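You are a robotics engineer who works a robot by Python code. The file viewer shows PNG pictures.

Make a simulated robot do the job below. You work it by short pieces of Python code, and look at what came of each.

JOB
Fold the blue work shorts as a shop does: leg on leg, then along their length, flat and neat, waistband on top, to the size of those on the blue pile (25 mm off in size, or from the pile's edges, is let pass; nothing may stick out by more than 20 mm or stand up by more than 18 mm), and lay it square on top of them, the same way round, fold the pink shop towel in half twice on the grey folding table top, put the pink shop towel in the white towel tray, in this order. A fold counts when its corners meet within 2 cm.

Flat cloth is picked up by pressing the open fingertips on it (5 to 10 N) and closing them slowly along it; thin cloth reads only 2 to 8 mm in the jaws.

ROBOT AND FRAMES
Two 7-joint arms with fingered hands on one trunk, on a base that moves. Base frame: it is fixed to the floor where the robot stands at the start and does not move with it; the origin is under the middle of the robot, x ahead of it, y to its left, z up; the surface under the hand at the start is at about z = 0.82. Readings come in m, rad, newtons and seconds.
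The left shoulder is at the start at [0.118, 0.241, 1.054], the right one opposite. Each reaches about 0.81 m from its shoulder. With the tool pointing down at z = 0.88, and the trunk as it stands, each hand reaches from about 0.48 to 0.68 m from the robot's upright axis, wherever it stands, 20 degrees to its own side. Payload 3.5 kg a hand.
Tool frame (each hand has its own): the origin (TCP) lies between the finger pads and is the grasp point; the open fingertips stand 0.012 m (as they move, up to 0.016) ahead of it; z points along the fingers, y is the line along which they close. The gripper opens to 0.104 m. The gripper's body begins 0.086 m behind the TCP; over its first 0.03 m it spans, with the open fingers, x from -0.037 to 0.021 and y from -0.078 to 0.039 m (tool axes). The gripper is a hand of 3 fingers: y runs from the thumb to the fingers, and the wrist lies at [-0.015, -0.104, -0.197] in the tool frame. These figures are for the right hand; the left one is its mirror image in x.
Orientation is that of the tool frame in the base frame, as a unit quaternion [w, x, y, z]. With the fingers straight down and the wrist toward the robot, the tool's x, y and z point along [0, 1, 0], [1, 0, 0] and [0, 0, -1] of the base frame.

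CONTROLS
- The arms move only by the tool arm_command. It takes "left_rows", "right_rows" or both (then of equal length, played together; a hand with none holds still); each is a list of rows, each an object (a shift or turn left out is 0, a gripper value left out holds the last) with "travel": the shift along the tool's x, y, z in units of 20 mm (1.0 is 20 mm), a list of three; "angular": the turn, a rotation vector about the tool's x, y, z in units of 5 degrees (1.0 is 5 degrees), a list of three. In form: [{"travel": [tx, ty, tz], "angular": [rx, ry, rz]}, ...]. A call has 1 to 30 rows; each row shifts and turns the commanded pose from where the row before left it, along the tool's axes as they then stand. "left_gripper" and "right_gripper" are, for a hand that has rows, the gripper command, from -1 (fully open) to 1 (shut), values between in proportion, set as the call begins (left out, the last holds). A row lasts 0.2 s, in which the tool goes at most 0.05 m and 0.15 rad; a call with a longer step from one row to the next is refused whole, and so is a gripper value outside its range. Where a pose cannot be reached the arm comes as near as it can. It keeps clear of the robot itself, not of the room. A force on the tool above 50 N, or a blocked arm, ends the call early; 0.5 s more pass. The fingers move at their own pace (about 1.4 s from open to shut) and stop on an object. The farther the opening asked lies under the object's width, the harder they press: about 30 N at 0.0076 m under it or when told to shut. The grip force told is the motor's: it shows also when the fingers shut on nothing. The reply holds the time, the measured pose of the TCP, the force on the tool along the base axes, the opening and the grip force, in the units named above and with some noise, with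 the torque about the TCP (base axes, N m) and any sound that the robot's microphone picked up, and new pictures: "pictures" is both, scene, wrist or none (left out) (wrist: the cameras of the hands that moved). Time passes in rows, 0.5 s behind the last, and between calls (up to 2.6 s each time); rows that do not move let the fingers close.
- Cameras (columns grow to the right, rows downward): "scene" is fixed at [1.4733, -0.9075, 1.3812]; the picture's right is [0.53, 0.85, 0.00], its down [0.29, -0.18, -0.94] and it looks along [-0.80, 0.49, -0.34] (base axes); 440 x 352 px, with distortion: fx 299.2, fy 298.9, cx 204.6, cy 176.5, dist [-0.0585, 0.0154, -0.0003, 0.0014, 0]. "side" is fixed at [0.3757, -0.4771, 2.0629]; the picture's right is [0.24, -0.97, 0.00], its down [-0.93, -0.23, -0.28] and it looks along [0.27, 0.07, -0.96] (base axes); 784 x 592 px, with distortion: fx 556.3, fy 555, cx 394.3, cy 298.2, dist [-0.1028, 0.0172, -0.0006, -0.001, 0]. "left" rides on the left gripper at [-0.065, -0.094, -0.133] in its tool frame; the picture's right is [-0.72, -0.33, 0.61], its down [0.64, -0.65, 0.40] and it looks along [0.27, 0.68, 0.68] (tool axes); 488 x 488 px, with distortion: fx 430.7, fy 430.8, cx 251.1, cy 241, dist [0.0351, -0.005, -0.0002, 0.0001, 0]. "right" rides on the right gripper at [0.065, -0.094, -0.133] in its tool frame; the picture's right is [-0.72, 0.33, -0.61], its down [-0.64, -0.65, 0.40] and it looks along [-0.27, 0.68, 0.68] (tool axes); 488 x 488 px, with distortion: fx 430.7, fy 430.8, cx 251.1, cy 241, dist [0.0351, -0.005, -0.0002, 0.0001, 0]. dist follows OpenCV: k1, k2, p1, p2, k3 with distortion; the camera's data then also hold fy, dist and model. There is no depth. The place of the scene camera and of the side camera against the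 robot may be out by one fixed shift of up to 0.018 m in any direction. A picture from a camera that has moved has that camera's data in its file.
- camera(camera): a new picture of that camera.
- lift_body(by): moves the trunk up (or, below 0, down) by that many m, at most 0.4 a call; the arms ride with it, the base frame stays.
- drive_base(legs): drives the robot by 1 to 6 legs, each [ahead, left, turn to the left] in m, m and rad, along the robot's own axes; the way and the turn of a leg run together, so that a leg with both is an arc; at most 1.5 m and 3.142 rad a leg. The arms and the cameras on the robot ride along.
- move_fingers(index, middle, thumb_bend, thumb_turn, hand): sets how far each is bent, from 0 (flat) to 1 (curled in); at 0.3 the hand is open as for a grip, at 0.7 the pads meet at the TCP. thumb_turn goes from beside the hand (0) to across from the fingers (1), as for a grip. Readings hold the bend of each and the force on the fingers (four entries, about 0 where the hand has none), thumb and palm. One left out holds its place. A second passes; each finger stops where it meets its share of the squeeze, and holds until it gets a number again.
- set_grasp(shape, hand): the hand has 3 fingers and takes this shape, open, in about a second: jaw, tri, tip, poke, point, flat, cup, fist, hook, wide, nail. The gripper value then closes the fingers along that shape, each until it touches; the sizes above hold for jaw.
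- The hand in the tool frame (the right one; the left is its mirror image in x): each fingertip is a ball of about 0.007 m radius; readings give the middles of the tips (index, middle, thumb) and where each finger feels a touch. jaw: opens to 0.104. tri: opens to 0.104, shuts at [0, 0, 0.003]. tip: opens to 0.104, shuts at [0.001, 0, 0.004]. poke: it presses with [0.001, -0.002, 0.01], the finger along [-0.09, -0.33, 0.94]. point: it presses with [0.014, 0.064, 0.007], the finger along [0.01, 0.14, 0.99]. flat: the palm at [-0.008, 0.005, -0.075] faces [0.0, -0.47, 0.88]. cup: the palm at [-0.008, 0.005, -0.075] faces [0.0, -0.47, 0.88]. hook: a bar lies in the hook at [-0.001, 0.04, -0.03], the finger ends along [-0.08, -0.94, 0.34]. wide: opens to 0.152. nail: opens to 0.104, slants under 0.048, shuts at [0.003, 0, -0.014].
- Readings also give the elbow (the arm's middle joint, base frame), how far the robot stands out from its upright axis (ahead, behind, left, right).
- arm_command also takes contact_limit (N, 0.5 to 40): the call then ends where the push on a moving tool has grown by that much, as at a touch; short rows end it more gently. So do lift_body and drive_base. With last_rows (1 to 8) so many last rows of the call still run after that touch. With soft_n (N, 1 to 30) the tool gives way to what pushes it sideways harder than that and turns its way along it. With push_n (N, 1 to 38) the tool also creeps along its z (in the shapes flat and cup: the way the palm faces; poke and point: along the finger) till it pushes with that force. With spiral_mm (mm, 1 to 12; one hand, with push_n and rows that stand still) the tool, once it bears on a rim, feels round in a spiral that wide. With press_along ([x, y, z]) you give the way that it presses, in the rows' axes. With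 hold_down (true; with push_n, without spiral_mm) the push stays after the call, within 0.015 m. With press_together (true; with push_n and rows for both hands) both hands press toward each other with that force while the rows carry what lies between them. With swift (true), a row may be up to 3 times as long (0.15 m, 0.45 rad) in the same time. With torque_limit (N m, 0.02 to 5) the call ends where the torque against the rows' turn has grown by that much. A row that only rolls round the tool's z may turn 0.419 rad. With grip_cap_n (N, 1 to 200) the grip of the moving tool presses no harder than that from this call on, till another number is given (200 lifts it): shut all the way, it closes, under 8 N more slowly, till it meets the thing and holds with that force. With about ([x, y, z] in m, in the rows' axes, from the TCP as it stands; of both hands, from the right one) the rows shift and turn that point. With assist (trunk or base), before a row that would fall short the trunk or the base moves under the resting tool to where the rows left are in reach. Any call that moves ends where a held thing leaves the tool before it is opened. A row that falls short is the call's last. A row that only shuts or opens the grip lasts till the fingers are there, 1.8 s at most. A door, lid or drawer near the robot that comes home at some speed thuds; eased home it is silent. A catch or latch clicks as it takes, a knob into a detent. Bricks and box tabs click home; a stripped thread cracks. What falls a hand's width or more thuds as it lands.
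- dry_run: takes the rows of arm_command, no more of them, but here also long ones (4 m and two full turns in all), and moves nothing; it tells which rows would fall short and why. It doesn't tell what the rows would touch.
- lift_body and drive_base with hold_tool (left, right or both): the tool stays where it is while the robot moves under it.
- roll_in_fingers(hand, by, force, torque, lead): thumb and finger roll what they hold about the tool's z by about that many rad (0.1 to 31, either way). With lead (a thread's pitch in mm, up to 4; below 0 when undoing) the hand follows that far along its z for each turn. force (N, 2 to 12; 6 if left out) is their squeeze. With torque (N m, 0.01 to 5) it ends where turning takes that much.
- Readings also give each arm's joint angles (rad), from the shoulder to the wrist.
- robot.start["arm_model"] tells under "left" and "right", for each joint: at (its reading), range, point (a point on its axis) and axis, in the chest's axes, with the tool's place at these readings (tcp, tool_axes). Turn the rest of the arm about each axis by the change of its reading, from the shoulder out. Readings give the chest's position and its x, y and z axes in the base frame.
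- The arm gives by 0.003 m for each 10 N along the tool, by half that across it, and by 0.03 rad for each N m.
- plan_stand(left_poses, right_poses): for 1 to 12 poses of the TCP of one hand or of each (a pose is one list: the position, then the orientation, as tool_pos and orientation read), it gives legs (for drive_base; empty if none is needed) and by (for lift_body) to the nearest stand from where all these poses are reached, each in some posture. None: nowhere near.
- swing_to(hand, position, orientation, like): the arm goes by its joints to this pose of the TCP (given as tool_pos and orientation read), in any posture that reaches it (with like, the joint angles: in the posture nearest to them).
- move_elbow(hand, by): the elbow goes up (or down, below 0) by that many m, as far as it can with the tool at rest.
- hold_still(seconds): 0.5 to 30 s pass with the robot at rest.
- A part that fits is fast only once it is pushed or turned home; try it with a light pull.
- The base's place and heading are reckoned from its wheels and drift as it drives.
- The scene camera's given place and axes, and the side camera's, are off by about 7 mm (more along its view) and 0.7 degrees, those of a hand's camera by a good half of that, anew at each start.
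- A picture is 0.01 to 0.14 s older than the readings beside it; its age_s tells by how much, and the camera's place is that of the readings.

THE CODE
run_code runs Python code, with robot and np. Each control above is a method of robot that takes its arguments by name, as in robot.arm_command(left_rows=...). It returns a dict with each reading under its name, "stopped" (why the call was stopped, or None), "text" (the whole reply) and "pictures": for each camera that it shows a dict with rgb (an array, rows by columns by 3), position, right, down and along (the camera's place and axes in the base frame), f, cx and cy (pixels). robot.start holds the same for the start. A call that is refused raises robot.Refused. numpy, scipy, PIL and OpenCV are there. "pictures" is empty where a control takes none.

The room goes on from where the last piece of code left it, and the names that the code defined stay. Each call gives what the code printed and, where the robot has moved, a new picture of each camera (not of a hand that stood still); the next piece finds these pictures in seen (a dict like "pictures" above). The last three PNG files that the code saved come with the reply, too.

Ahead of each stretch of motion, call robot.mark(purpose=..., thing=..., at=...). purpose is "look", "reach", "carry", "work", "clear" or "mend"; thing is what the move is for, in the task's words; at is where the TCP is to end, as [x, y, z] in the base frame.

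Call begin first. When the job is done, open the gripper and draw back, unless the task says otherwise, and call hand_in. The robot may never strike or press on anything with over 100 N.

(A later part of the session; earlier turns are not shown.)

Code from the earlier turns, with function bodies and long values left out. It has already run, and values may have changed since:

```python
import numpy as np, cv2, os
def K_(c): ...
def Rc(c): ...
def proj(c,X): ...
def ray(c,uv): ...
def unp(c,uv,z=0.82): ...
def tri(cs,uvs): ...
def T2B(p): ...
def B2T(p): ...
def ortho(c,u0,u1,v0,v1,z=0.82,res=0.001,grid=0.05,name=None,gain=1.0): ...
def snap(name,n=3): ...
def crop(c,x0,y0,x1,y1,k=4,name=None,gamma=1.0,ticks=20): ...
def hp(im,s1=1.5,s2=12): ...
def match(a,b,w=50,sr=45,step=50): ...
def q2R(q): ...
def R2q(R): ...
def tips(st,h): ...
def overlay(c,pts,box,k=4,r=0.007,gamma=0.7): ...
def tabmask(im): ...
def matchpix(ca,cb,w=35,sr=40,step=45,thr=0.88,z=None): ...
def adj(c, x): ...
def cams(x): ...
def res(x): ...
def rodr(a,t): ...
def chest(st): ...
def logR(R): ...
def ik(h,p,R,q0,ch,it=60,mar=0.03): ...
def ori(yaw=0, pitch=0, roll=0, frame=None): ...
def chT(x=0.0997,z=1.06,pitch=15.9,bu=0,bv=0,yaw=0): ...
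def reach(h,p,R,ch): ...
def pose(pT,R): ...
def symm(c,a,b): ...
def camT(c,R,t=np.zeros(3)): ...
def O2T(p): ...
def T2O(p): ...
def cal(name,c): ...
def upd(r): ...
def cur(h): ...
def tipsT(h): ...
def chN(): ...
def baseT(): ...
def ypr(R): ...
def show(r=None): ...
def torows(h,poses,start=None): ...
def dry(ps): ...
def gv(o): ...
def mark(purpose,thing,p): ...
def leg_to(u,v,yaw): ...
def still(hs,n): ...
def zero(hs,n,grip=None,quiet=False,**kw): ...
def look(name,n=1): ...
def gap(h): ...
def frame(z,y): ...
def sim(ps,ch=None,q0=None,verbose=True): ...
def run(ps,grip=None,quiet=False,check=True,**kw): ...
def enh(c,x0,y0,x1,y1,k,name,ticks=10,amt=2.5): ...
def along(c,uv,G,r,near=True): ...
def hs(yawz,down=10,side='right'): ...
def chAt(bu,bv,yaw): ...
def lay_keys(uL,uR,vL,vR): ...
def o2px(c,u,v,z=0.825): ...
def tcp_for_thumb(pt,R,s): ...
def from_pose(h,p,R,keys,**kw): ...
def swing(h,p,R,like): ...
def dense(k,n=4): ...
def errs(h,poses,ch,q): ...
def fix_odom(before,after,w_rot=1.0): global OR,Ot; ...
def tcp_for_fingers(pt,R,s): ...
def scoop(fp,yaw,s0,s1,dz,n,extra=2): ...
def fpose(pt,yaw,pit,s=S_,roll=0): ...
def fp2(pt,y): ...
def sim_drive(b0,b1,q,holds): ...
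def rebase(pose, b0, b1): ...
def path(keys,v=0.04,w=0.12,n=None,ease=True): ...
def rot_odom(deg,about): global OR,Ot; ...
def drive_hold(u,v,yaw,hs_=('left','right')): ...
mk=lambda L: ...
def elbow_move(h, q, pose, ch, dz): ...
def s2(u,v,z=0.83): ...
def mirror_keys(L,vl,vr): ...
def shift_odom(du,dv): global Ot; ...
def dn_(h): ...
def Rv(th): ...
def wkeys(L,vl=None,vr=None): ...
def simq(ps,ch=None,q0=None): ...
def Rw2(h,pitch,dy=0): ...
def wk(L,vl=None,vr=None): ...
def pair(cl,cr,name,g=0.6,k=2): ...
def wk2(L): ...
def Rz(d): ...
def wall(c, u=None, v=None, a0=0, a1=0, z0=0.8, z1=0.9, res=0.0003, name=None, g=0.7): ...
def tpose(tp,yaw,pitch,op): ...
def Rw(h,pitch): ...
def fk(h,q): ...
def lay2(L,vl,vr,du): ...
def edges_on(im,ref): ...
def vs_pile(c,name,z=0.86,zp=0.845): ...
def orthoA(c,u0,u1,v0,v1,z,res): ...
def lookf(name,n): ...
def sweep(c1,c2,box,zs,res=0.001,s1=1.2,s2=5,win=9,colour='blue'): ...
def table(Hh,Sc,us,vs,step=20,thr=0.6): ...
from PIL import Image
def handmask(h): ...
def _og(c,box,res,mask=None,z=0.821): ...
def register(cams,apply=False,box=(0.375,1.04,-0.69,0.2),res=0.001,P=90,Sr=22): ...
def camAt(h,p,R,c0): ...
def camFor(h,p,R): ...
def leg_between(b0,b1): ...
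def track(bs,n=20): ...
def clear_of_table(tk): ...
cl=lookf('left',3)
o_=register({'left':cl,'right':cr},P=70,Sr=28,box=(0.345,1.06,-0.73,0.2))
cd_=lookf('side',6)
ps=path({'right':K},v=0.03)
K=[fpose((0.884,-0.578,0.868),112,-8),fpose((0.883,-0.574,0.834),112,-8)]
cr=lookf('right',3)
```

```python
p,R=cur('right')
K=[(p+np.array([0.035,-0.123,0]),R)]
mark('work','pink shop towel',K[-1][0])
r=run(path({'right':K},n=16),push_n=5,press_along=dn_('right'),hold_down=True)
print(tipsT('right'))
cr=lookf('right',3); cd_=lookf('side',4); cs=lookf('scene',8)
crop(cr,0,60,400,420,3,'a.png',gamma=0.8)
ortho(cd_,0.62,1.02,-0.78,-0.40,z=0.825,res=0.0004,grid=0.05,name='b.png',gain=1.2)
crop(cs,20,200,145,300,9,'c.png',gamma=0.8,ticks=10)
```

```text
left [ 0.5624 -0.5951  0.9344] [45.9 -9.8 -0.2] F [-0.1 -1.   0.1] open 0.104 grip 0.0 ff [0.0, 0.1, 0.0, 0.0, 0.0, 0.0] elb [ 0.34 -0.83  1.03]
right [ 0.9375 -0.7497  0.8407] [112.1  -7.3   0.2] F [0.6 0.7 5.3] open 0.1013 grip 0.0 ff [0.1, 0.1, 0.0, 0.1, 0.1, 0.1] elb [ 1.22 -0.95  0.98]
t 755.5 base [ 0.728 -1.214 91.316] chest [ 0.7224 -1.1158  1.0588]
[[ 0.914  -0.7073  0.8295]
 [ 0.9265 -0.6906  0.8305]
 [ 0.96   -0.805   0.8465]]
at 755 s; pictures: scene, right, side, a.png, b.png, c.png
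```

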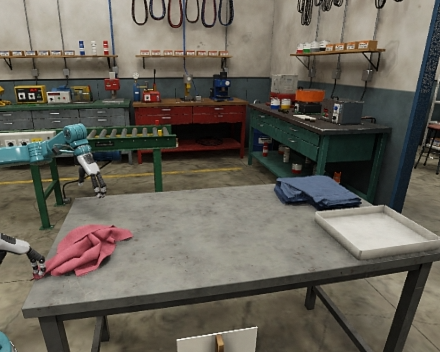

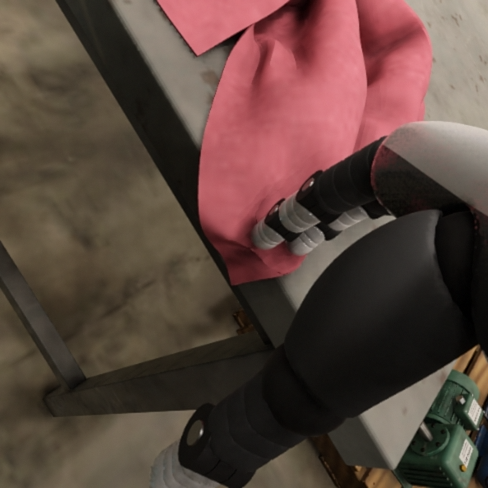

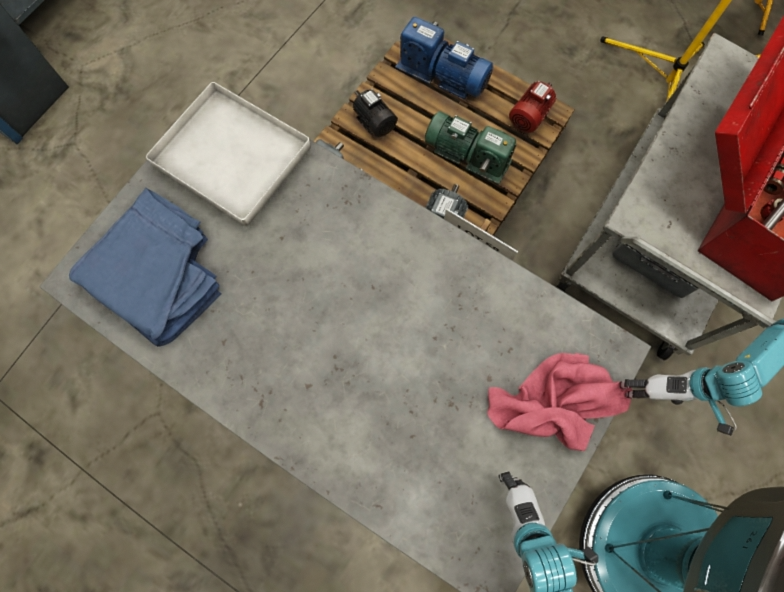

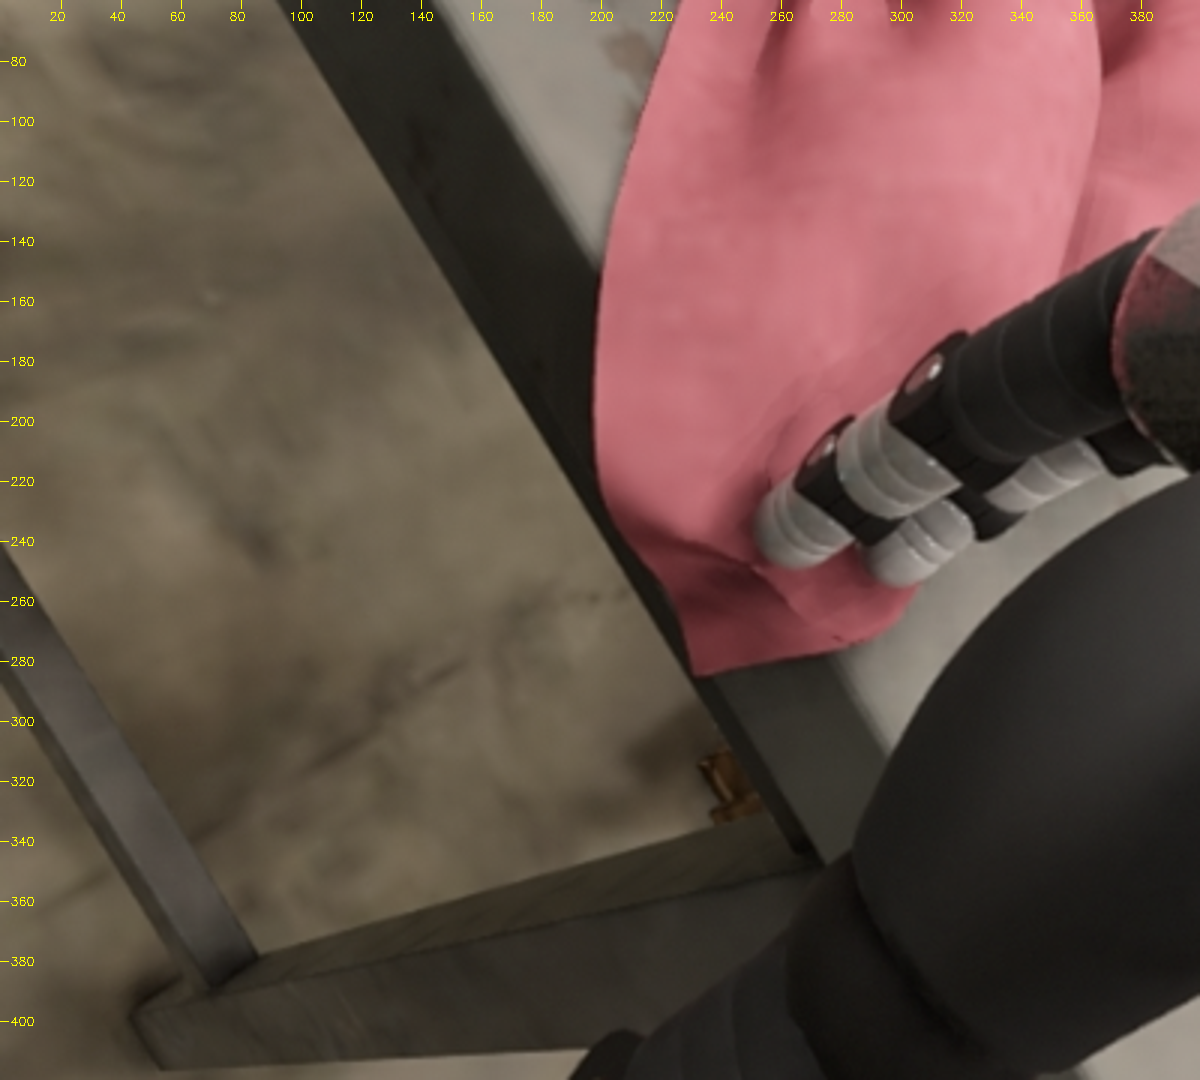

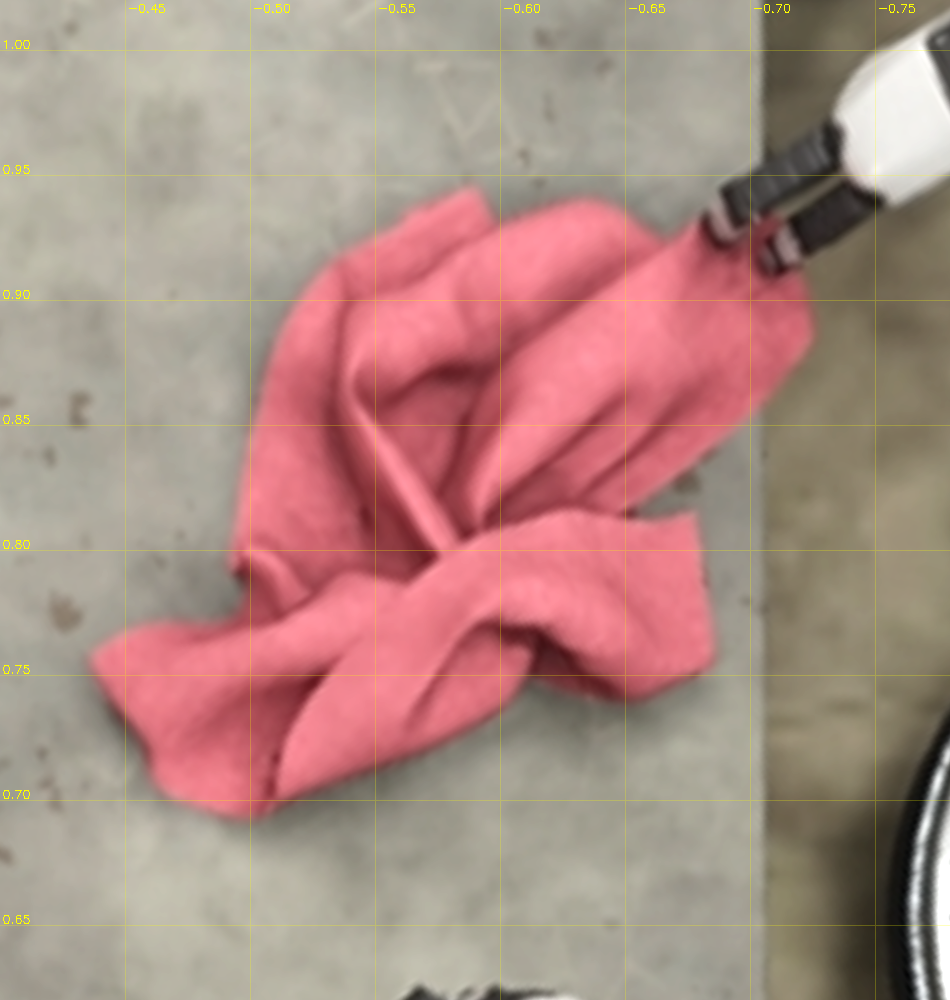

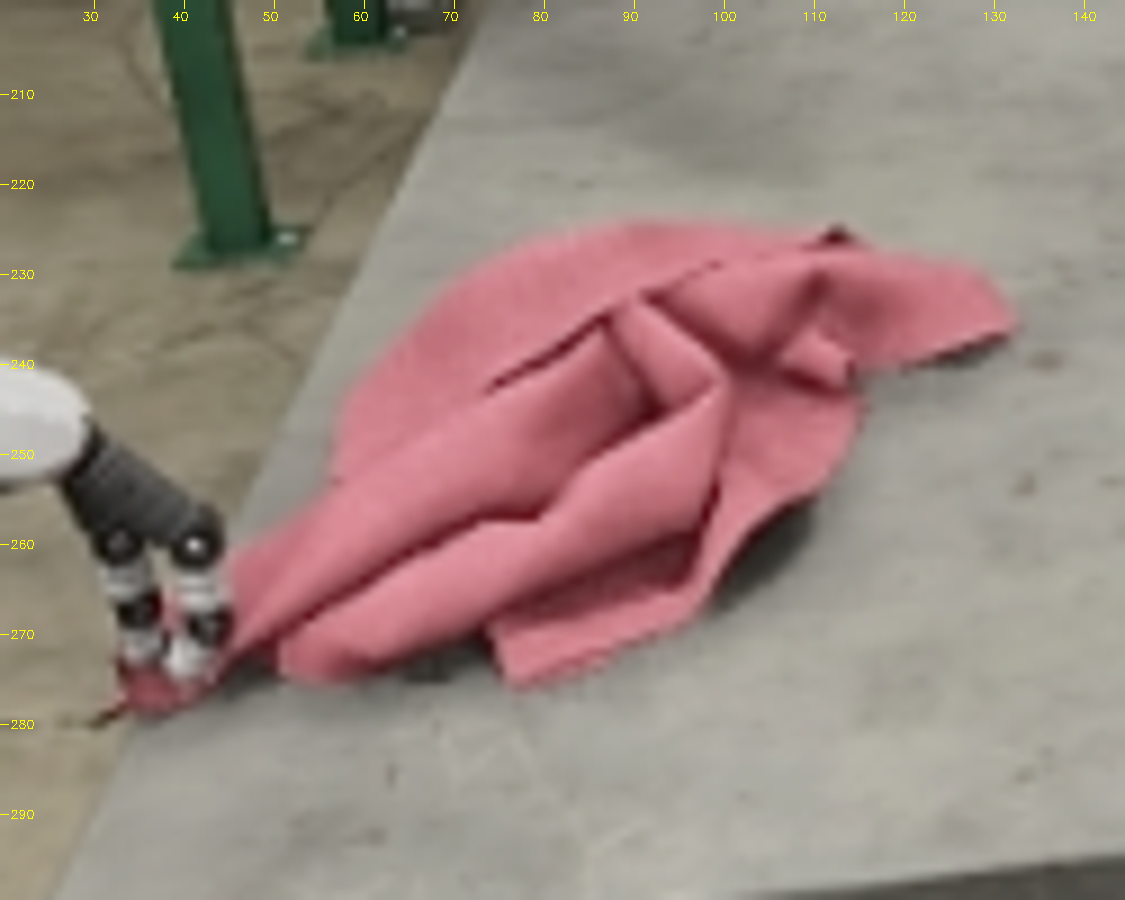

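```python
print(tri([cr,cs],[(232,284),(29.8,280.2)]))
p,R=cur('right')
K=[(p+np.array([0,0,0.014]),R),(np.array([0.928,-0.762,0.842]),ori(108,25)),(np.array([0.922,-0.748,0.829]),ori(104,58))]
ps=path({'right':K},v=0.02,w=0.12); print(len(ps['right']),simq(ps)[1])
for pp,RR in ps['right']: print((pp+RR@np.array([0,0.059,0.004])).round(3),(pp+RR@np.array([0,-0.06,0.002])).round(3))
mark('reach','pink shop towel',K[-1][0])
r=run(ps)
cr=lookf('right',3); cd_=lookf('side',4); cs=lookf('scene',8)
crop(cr,0,100,400,460,3,'a.png',gamma=0.8)
ortho(cd_,0.82,1.02,-0.80,-0.60,z=0.82,res=0.0002,grid=0.02,name='b.png',gain=1.2)
crop(cs,0,240,75,310,12,'c.png',gamma=0.8,ticks=10)
```

```text
(array([ 0.9274, -0.7257,  0.8094]), [0.0001, 0.0001])
13 sim right err 0.047 lowest joint over table 0.845 q [ 0.86  1.27 -1.59  2.46 -1.21 -1.2   1.95] elbow [ 1.24 -1.02  0.95]

[ 0.916 -0.696  0.84 ] [ 0.96  -0.805  0.857]
[ 0.915 -0.696  0.844] [ 0.96  -0.806  0.859]
[ 0.914 -0.698  0.846] [ 0.958 -0.808  0.853]
[ 0.913 -0.7    0.851] [ 0.955 -0.811  0.844]
[ 0.912 -0.704  0.855] [ 0.951 -0.814  0.833]
[ 0.911 -0.707  0.86 ] [ 0.947 -0.814  0.822]
[ 0.911 -0.71   0.864] [ 0.944 -0.813  0.814]
[ 0.911 -0.711  0.867] [ 0.941 -0.809  0.806]
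[ 0.911 -0.713  0.87 ] [ 0.939 -0.805  0.799]
[ 0.912 -0.713  0.872] [ 0.936 -0.798  0.792]
[ 0.912 -0.714  0.874] [ 0.933 -0.791  0.786]
[ 0.913 -0.714  0.876] [ 0.931 -0.782  0.78 ]
[ 0.914 -0.714  0.877] [ 0.929 -0.777  0.777]
Traceback (most recent call last):
  File "code221", line 7, in <module>
    r=run(ps)
  File "code28", line 7, in run
    raise RuntimeError('dry run: '+d['text'])
RuntimeError: dry run: right hand would fall short: row 5, 6, 7, 8, 9, 10, 11, 12 (row 5: joint 4 at its end (1 is at the shoulder); short by 0.007 m and 0.14 rad; another posture of the arm reaches the last pose; with assist the robot looks for a place from which the rows are in reach)
right fingertips at the last pose, as now bent (base frame): [[0.583, -0.996, 0.866], [0.602, -0.994, 0.876], [0.582, -1.058, 0.776]]
at 755 s; pictures: scene, side
```

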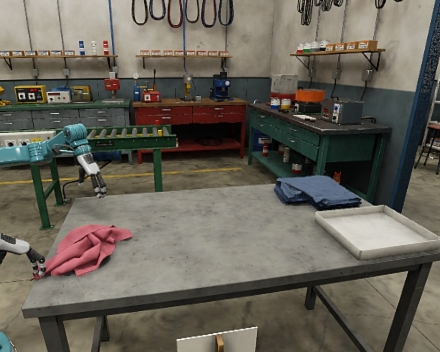

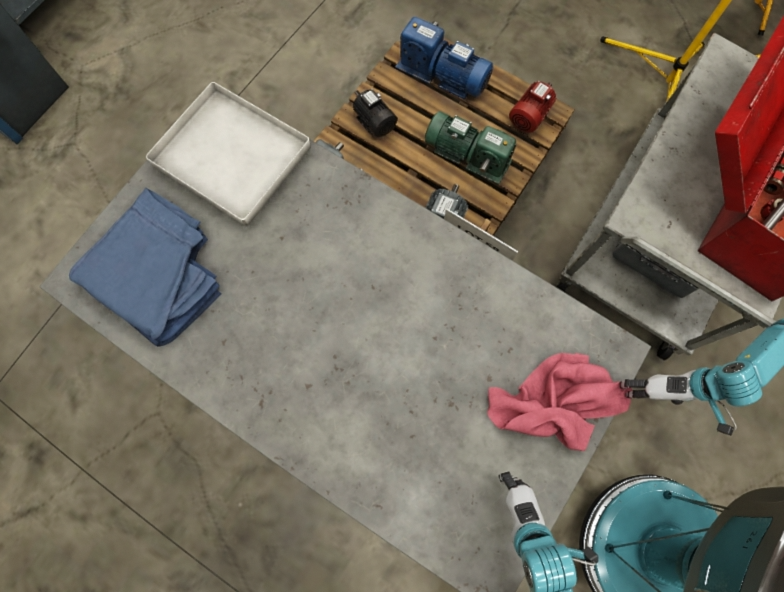

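```python
p,R=cur('right')
for y1,y2,vm in [(125,120,-0.745),(130,122,-0.742),(135,125,-0.742),(128,115,-0.735)]:
    K=[(p+np.array([0,0.001,0.014]),ori(114,-6)),(np.array([0.935,vm,0.845]),ori(y1,25)),(np.array([0.922,-0.735,0.829]),ori(y2,60))]
    ps=path({'right':K},v=0.02,w=0.12); print(y1,y2,vm); dry(ps)
```

```text
125 120 -0.745
dry: 13 rows; every row is in reach
right fingertips at the last pose, as now bent (base frame): [[0.579, -0.987, 0.867], [0.597, -0.98, 0.877], [0.595, -1.044, 0.774]]
130 122 -0.742
dry: 13 rows; every row is in reach
right fingertips at the last pose, as now bent (base frame): [[0.578, -0.987, 0.867], [0.595, -0.98, 0.877], [0.595, -1.043, 0.774]]
135 125 -0.742
dry: 13 rows; every row is in reach
right fingertips at the last pose, as now bent (base frame): [[0.577, -0.988, 0.867], [0.594, -0.98, 0.877], [0.597, -1.043, 0.774]]
128 115 -0.735
dry: 13 rows; every row is in reach
right fingertips at the last pose, as now bent (base frame): [[0.582, -0.986, 0.867], [0.6, -0.981, 0.877], [0.592, -1.044, 0.775]]
at 755 s; pictures: scene, side
```

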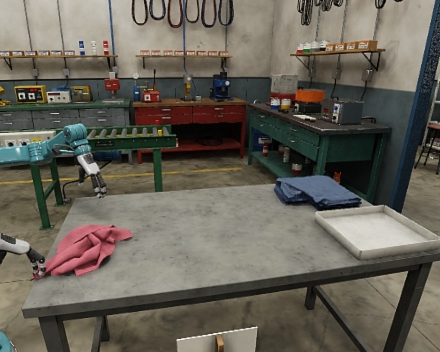

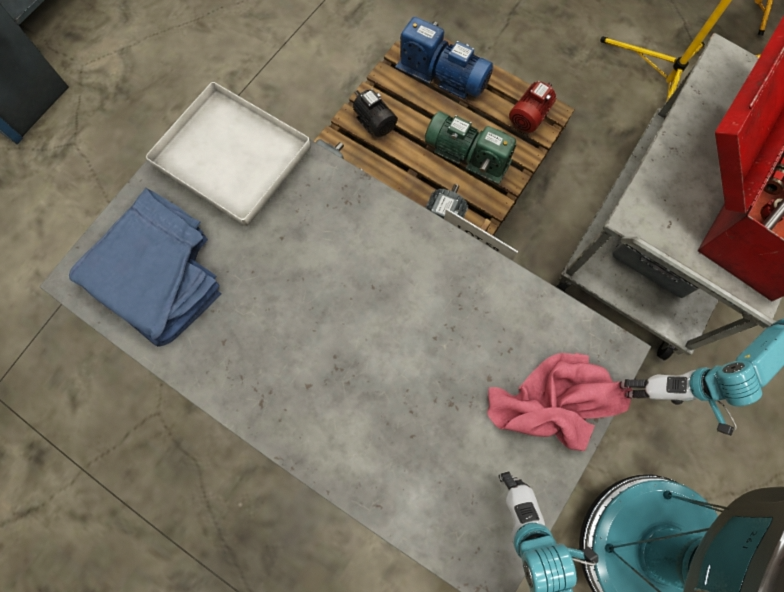

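```python
K=[(p+np.array([0,0.001,0.014]),ori(113,-6)),(np.array([0.932,-0.738,0.845]),ori(122,25)),(np.array([0.920,-0.730,0.829]),ori(115,62))]
ps=path({'right':K},v=0.02,w=0.12)
mark('reach','pink shop towel',K[-1][0])
r=run(ps)
cr=lookf('right',3); cd_=lookf('side',4); cs=lookf('scene',8)
crop(cr,0,100,400,460,3,'a.png',gamma=0.8)
ortho(cd_,0.82,1.02,-0.80,-0.60,z=0.82,res=0.0002,grid=0.02,name='b.png',gain=1.2)
crop(cs,0,240,75,310,12,'c.png',gamma=0.8,ticks=10)
```

```text
left [ 0.5625 -0.5949  0.9342] [45.9 -9.8 -0.2] F [-0.1 -0.  -0.4] open 0.104 grip 0.1 ff [0.1, 0.0, 0.0, 0.0, 0.0, 0.0] elb [ 0.34 -0.83  1.03]
right [ 0.9205 -0.7319  0.8271] [114.5  61.1   0.5] F [-0.8 -0.4  0. ] open 0.104 grip 0.0 ff [0.0, 0.0, 0.0, 0.0, 0.1, 0.0] elb [ 1.24 -1.07  0.94]
t 758.4 base [ 0.728 -1.214 91.316] chest [ 0.7226 -1.1156  1.0588]
at 758 s; pictures: scene, right, side, a.png, b.png, c.png
```

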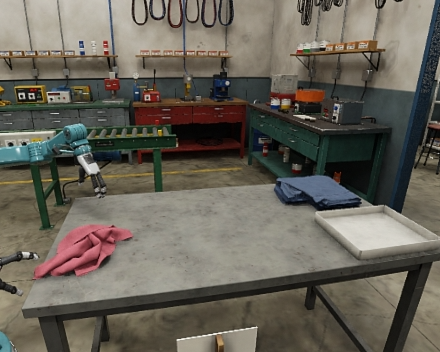

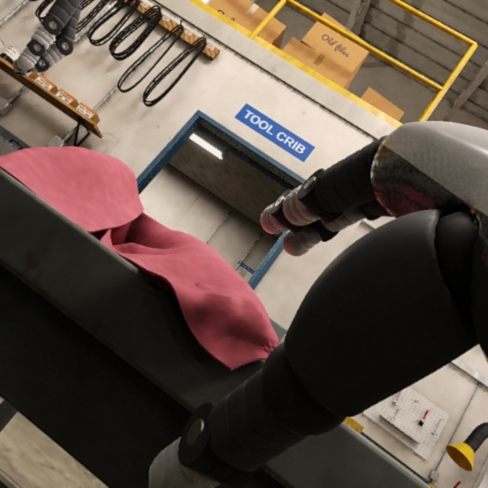

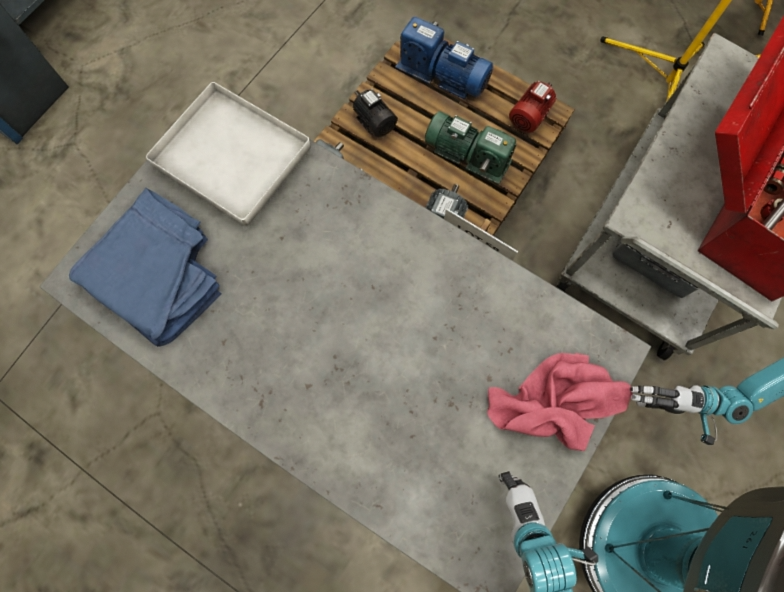

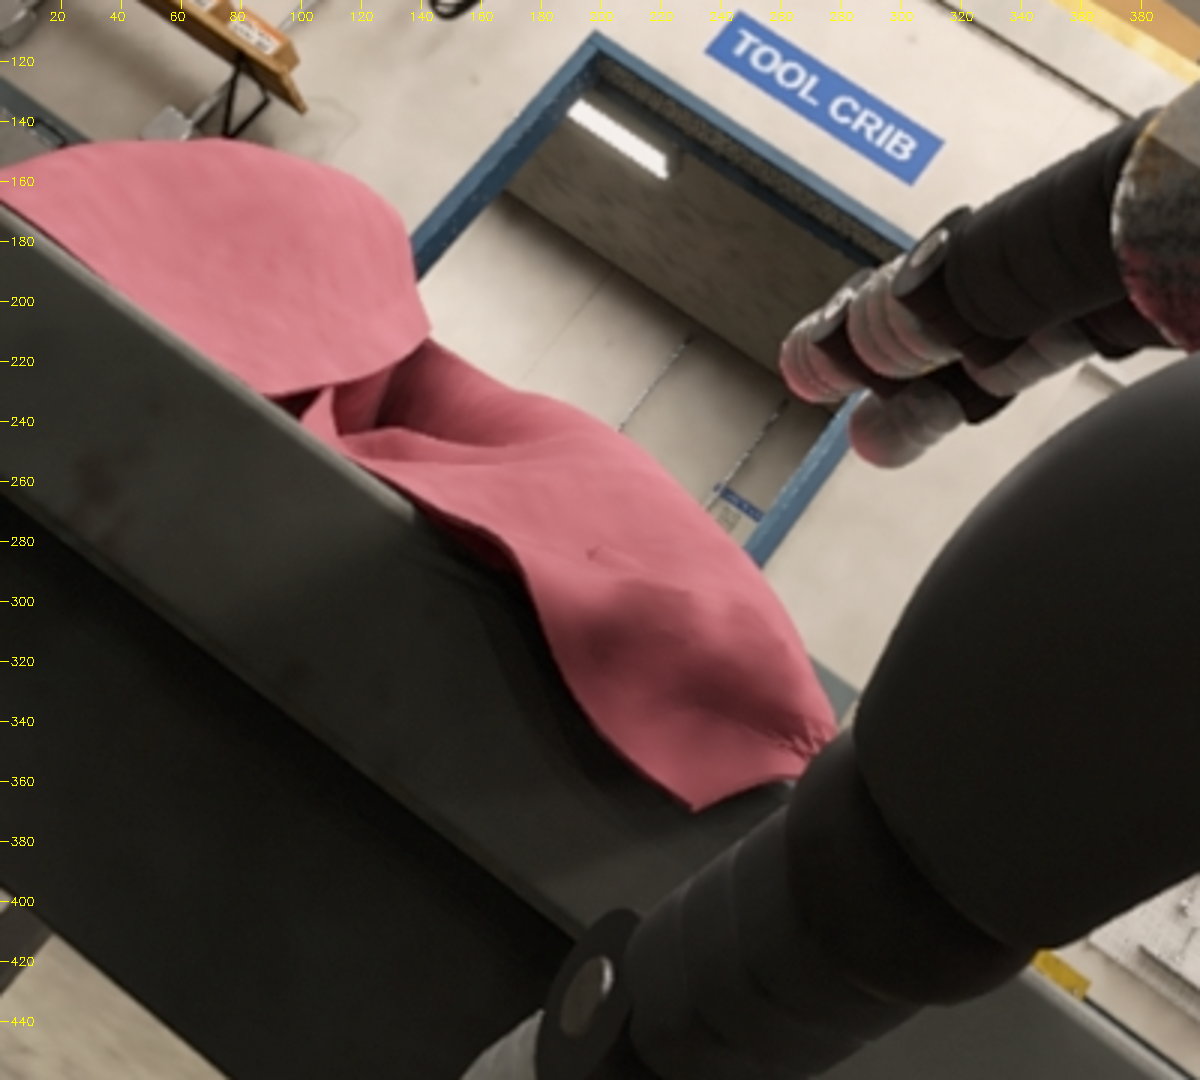

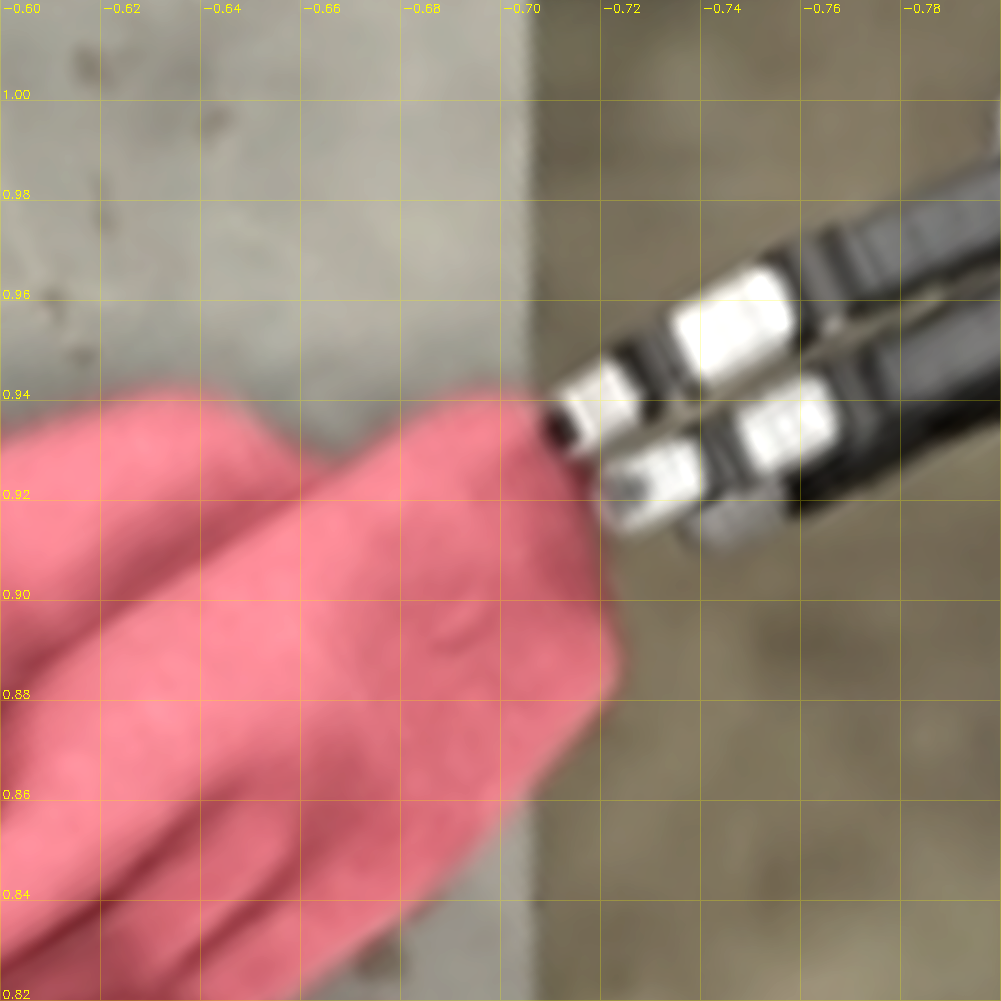

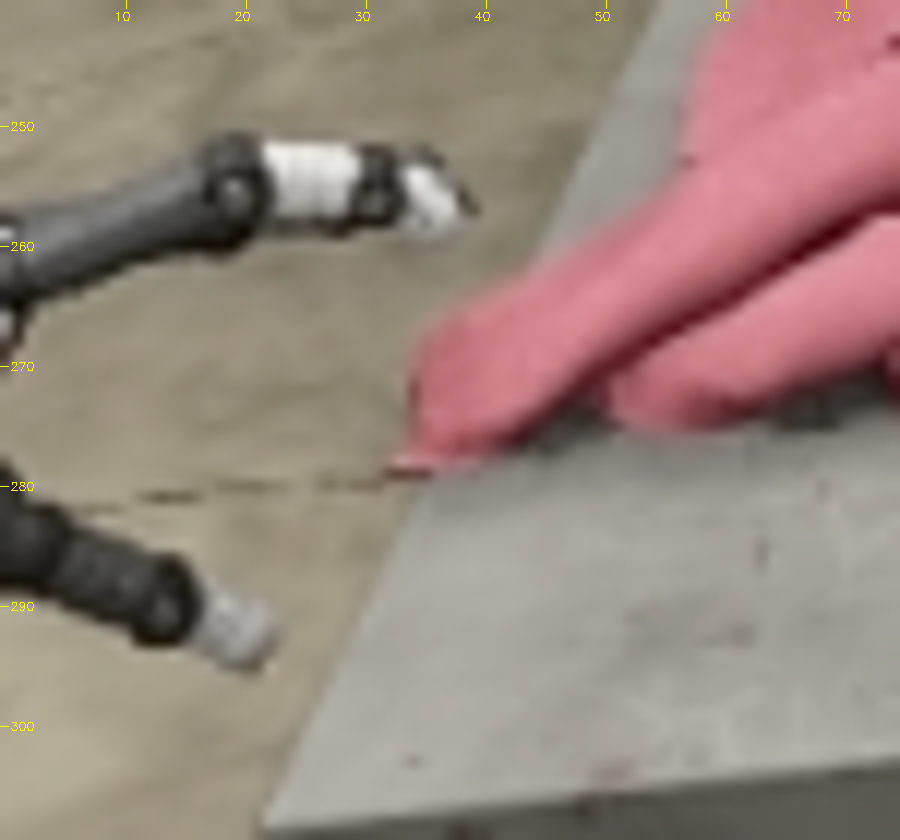

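```python
print(tri([cr,cs],[(231,369),(32,278.7)]))
K=[fpose((0.908,-0.684,0.862),115,48),fpose((0.906,-0.679,0.835),115,40)]
ps=path({'right':K},v=0.014,w=0.1); dry(ps)
mark('work','pink shop towel',K[-1][0])
r=run(ps,quiet=True)
r=zero(['right'],5,push_n=5,press_along=dn_('right'),hold_down=True)
print(tipsT('right'))
p,R=cur('right')
K=[(p+np.array([0.006,-0.020,0]),R)]
r=run(path({'right':K},n=6),push_n=5,press_along=dn_('right'),hold_down=True)
print(tipsT('right'))
cr=lookf('right',3); cd_=lookf('side',4); cs=lookf('scene',8)
crop(cr,0,100,400,460,3,'a.png',gamma=0.8)
ortho(cd_,0.82,1.02,-0.80,-0.60,z=0.82,res=0.0002,grid=0.02,name='b.png',gain=1.2)
crop(cs,0,240,75,310,12,'c.png',gamma=0.8,ticks=10)
```

```text
(array([ 0.9252, -0.7205,  0.8084]), [0.0031, 0.0031])
dry: 5 rows; every row is in reach
right fingertips at the last pose, as now bent (base frame): [[0.589, -0.956, 0.836], [0.606, -0.954, 0.835], [0.602, -1.047, 0.76]]
left [ 0.5625 -0.5951  0.9343] [45.9 -9.8 -0.2] F [ 0.5 -0.5  0.2] open 0.104 grip 0.0 ff [0.0, 0.1, 0.0, 0.1, 0.1, 0.0] elb [ 0.34 -0.83  1.03]
right [ 0.9266 -0.7225  0.7938] [114.9  40.5  -0. ] F [-0.4 -0.3  3.2] open 0.104 grip 0.1 ff [0.1, 0.0, 0.1, 0.0, 0.0, 0.0] elb [ 1.25 -1.05  0.96]
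t 761.9 base [ 0.728 -1.214 91.316] chest [ 0.7224 -1.1159  1.0589]
[[ 0.9017 -0.6829  0.8302]
 [ 0.9166 -0.6744  0.8311]
 [ 0.9453 -0.7627  0.7534]]
left [ 0.5624 -0.5951  0.9343] [45.9 -9.8 -0.2] F [-0.2 -0.5 -0.6] open 0.104 grip 0.0 ff [0.0, 0.0, 0.0, 0.0, 0.1, 0.0] elb [ 0.34 -0.83  1.03]
right [ 0.932  -0.7414  0.7929] [115.   40.7  -0.1] F [-0.3 -0.   4. ] open 0.1025 grip 0.1 ff [0.0, 0.0, 0.0, 0.0, 0.0, 0.1] elb [ 1.25 -1.06  0.98]
t 764.2 base [ 0.728 -1.214 91.316] chest [ 0.7224 -1.1158  1.0588]
[[ 0.907  -0.7025  0.829 ]
 [ 0.9229 -0.694   0.8289]
 [ 0.9507 -0.7814  0.7524]]
at 764 s; pictures: scene, right, side, a.png, b.png, c.png
```

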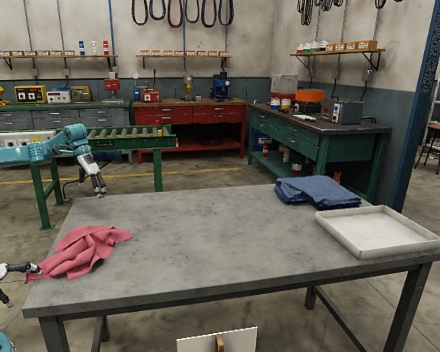

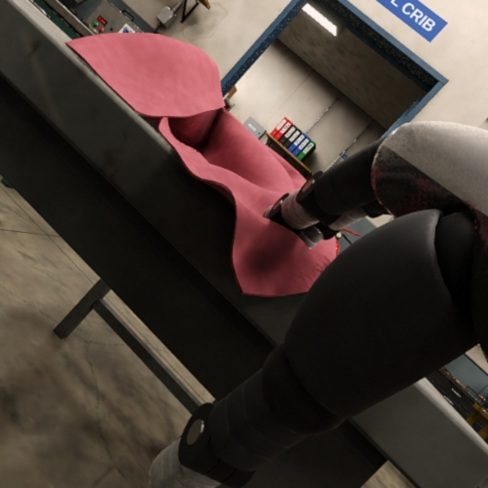

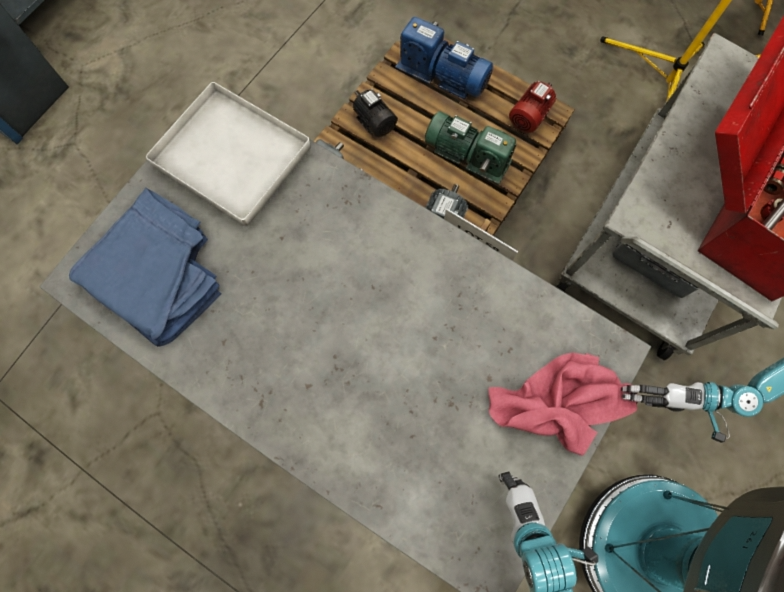

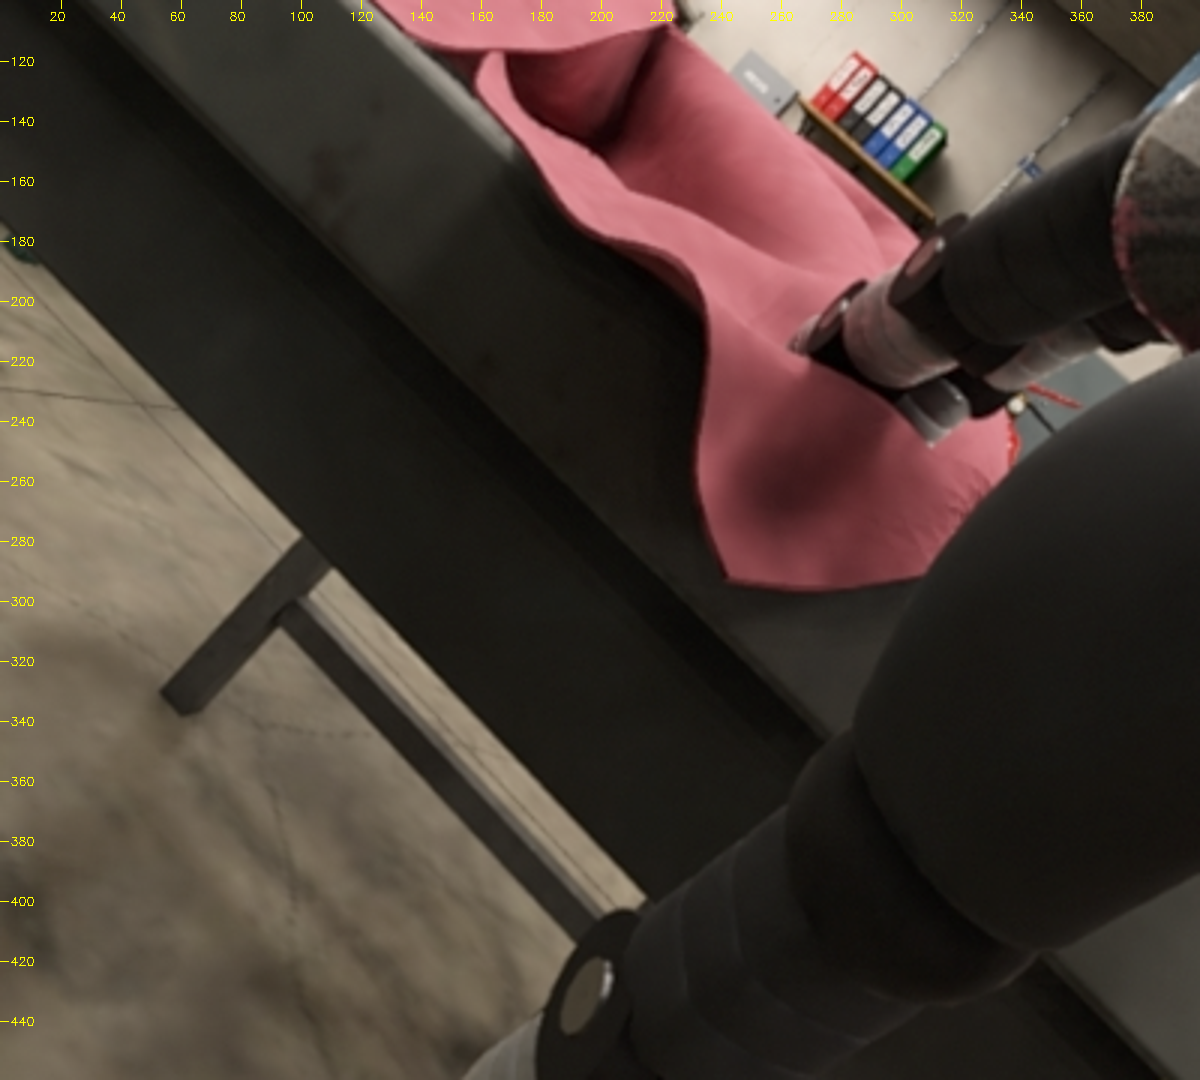

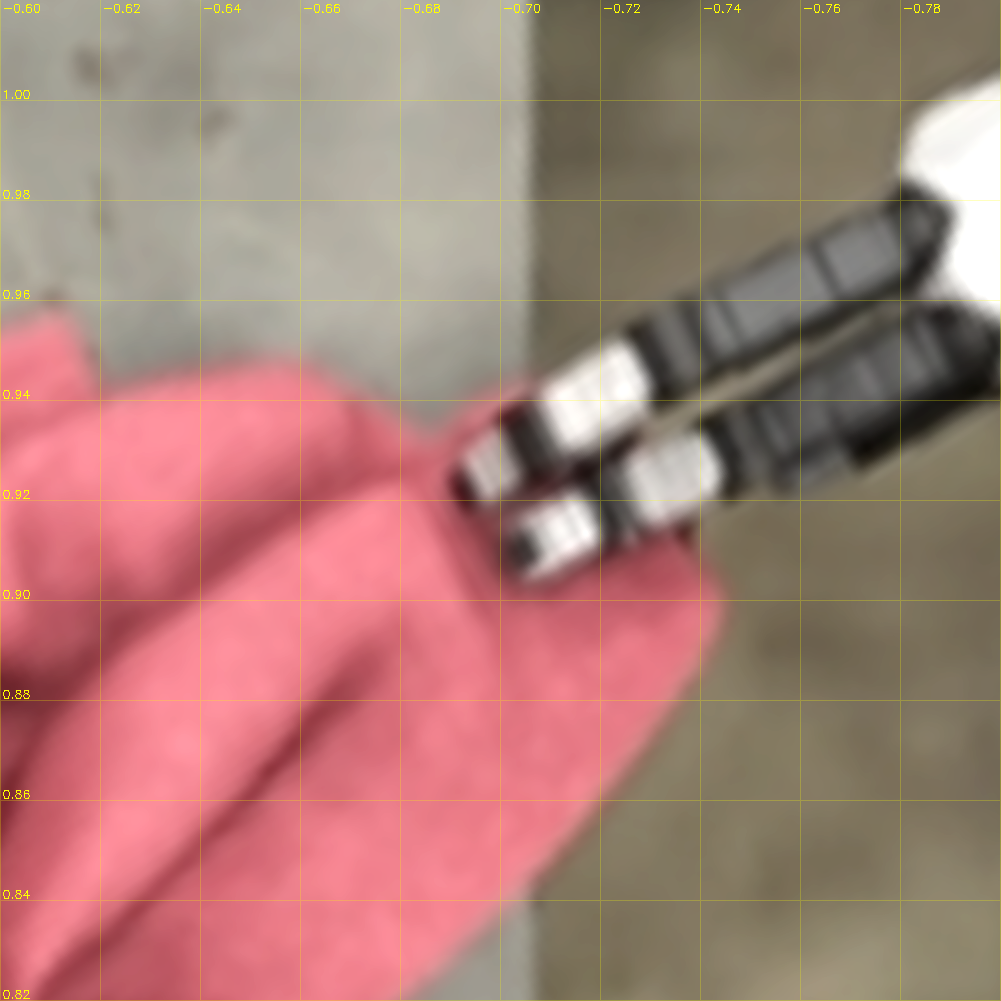

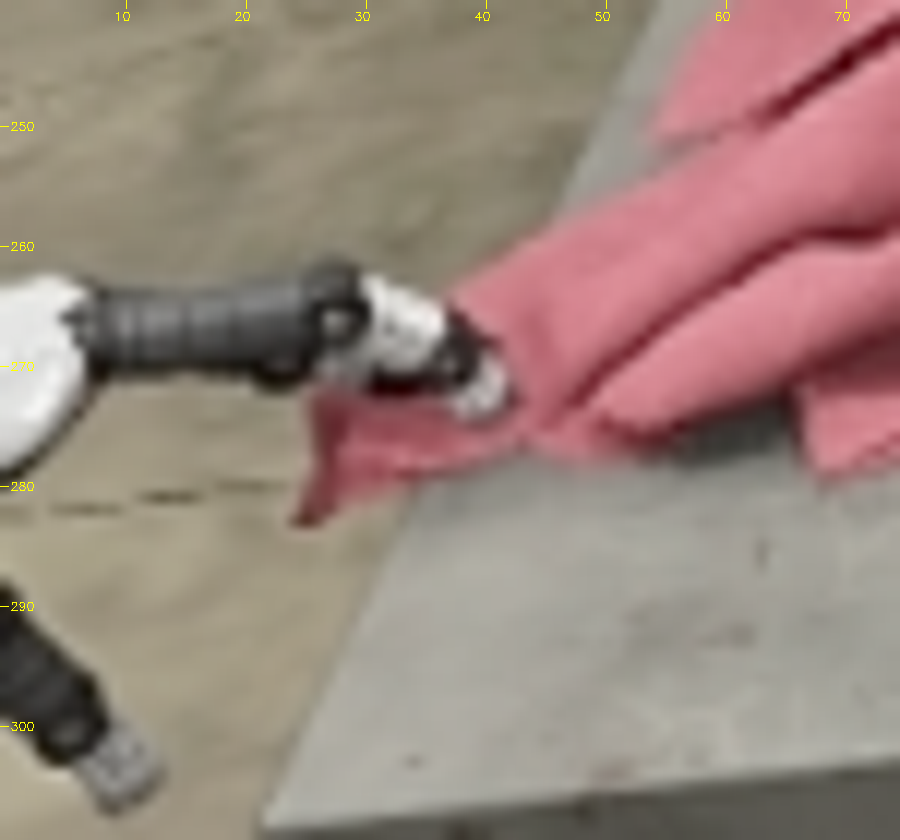

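```python
print(tri([cr,cs],[(242,292),(24.2,283)]))
p,R=cur('right')
K=[(p+np.array([0,0,0.016]),ori(114,46)),(np.array([0.918,-0.722,0.818]),ori(110,66))]
ps=path({'right':K},v=0.012,w=0.09); dry(ps)
for pp,RR in ps['right']: print((pp+RR@np.array([0,0.059,0.004])).round(3),(pp+RR@np.array([0,-0.06,0.002])).round(3))
mark('reach','pink shop towel',K[-1][0])
r=run(ps)
cr=lookf('right',3); cd_=lookf('side',4); cs=lookf('scene',8)
crop(cr,0,100,400,460,3,'a.png',gamma=0.8)
ortho(cd_,0.82,1.02,-0.80,-0.60,z=0.82,res=0.0002,grid=0.02,name='b.png',gain=1.2)
crop(cs,0,240,75,310,12,'c.png',gamma=0.8,ticks=10)
```

```text
(array([ 0.9236, -0.7445,  0.7983]), [0.0004, 0.0004])
dry: 7 rows; every row is in reach
right fingertips at the last pose, as now bent (base frame): [[0.585, -0.973, 0.867], [0.602, -0.973, 0.868], [0.591, -1.023, 0.76]]
[ 0.913 -0.699  0.836] [ 0.95  -0.78   0.757]
[ 0.914 -0.701  0.848] [ 0.948 -0.778  0.764]
[ 0.915 -0.703  0.855] [ 0.946 -0.774  0.765]
[ 0.914 -0.702  0.86 ] [ 0.942 -0.768  0.765]
[ 0.913 -0.7    0.865] [ 0.936 -0.76   0.765]
[ 0.91  -0.698  0.869] [ 0.929 -0.749  0.763]
[ 0.909 -0.696  0.87 ] [ 0.926 -0.743  0.762]
left [ 0.5624 -0.595   0.9344] [45.9 -9.8 -0.2] F [0.2 0.7 0. ] open 0.104 grip 0.1 ff [0.0, 0.0, 0.0, 0.0, 0.1, 0.1] elb [ 0.34 -0.83  1.03]
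right [ 0.9185 -0.7223  0.815 ] [110.2  65.5  -0.2] F [ 0.5 -0.6  0.6] open 0.1039 grip 0.0 ff [0.1, 0.1, 0.0, 0.0, 0.0, 0.0] elb [ 1.23 -1.07  0.9 ]
t 766.0 base [ 0.728 -1.214 91.316] chest [ 0.7225 -1.1157  1.0588]
at 766 s; pictures: scene, right, side, a.png, b.png, c.png
```

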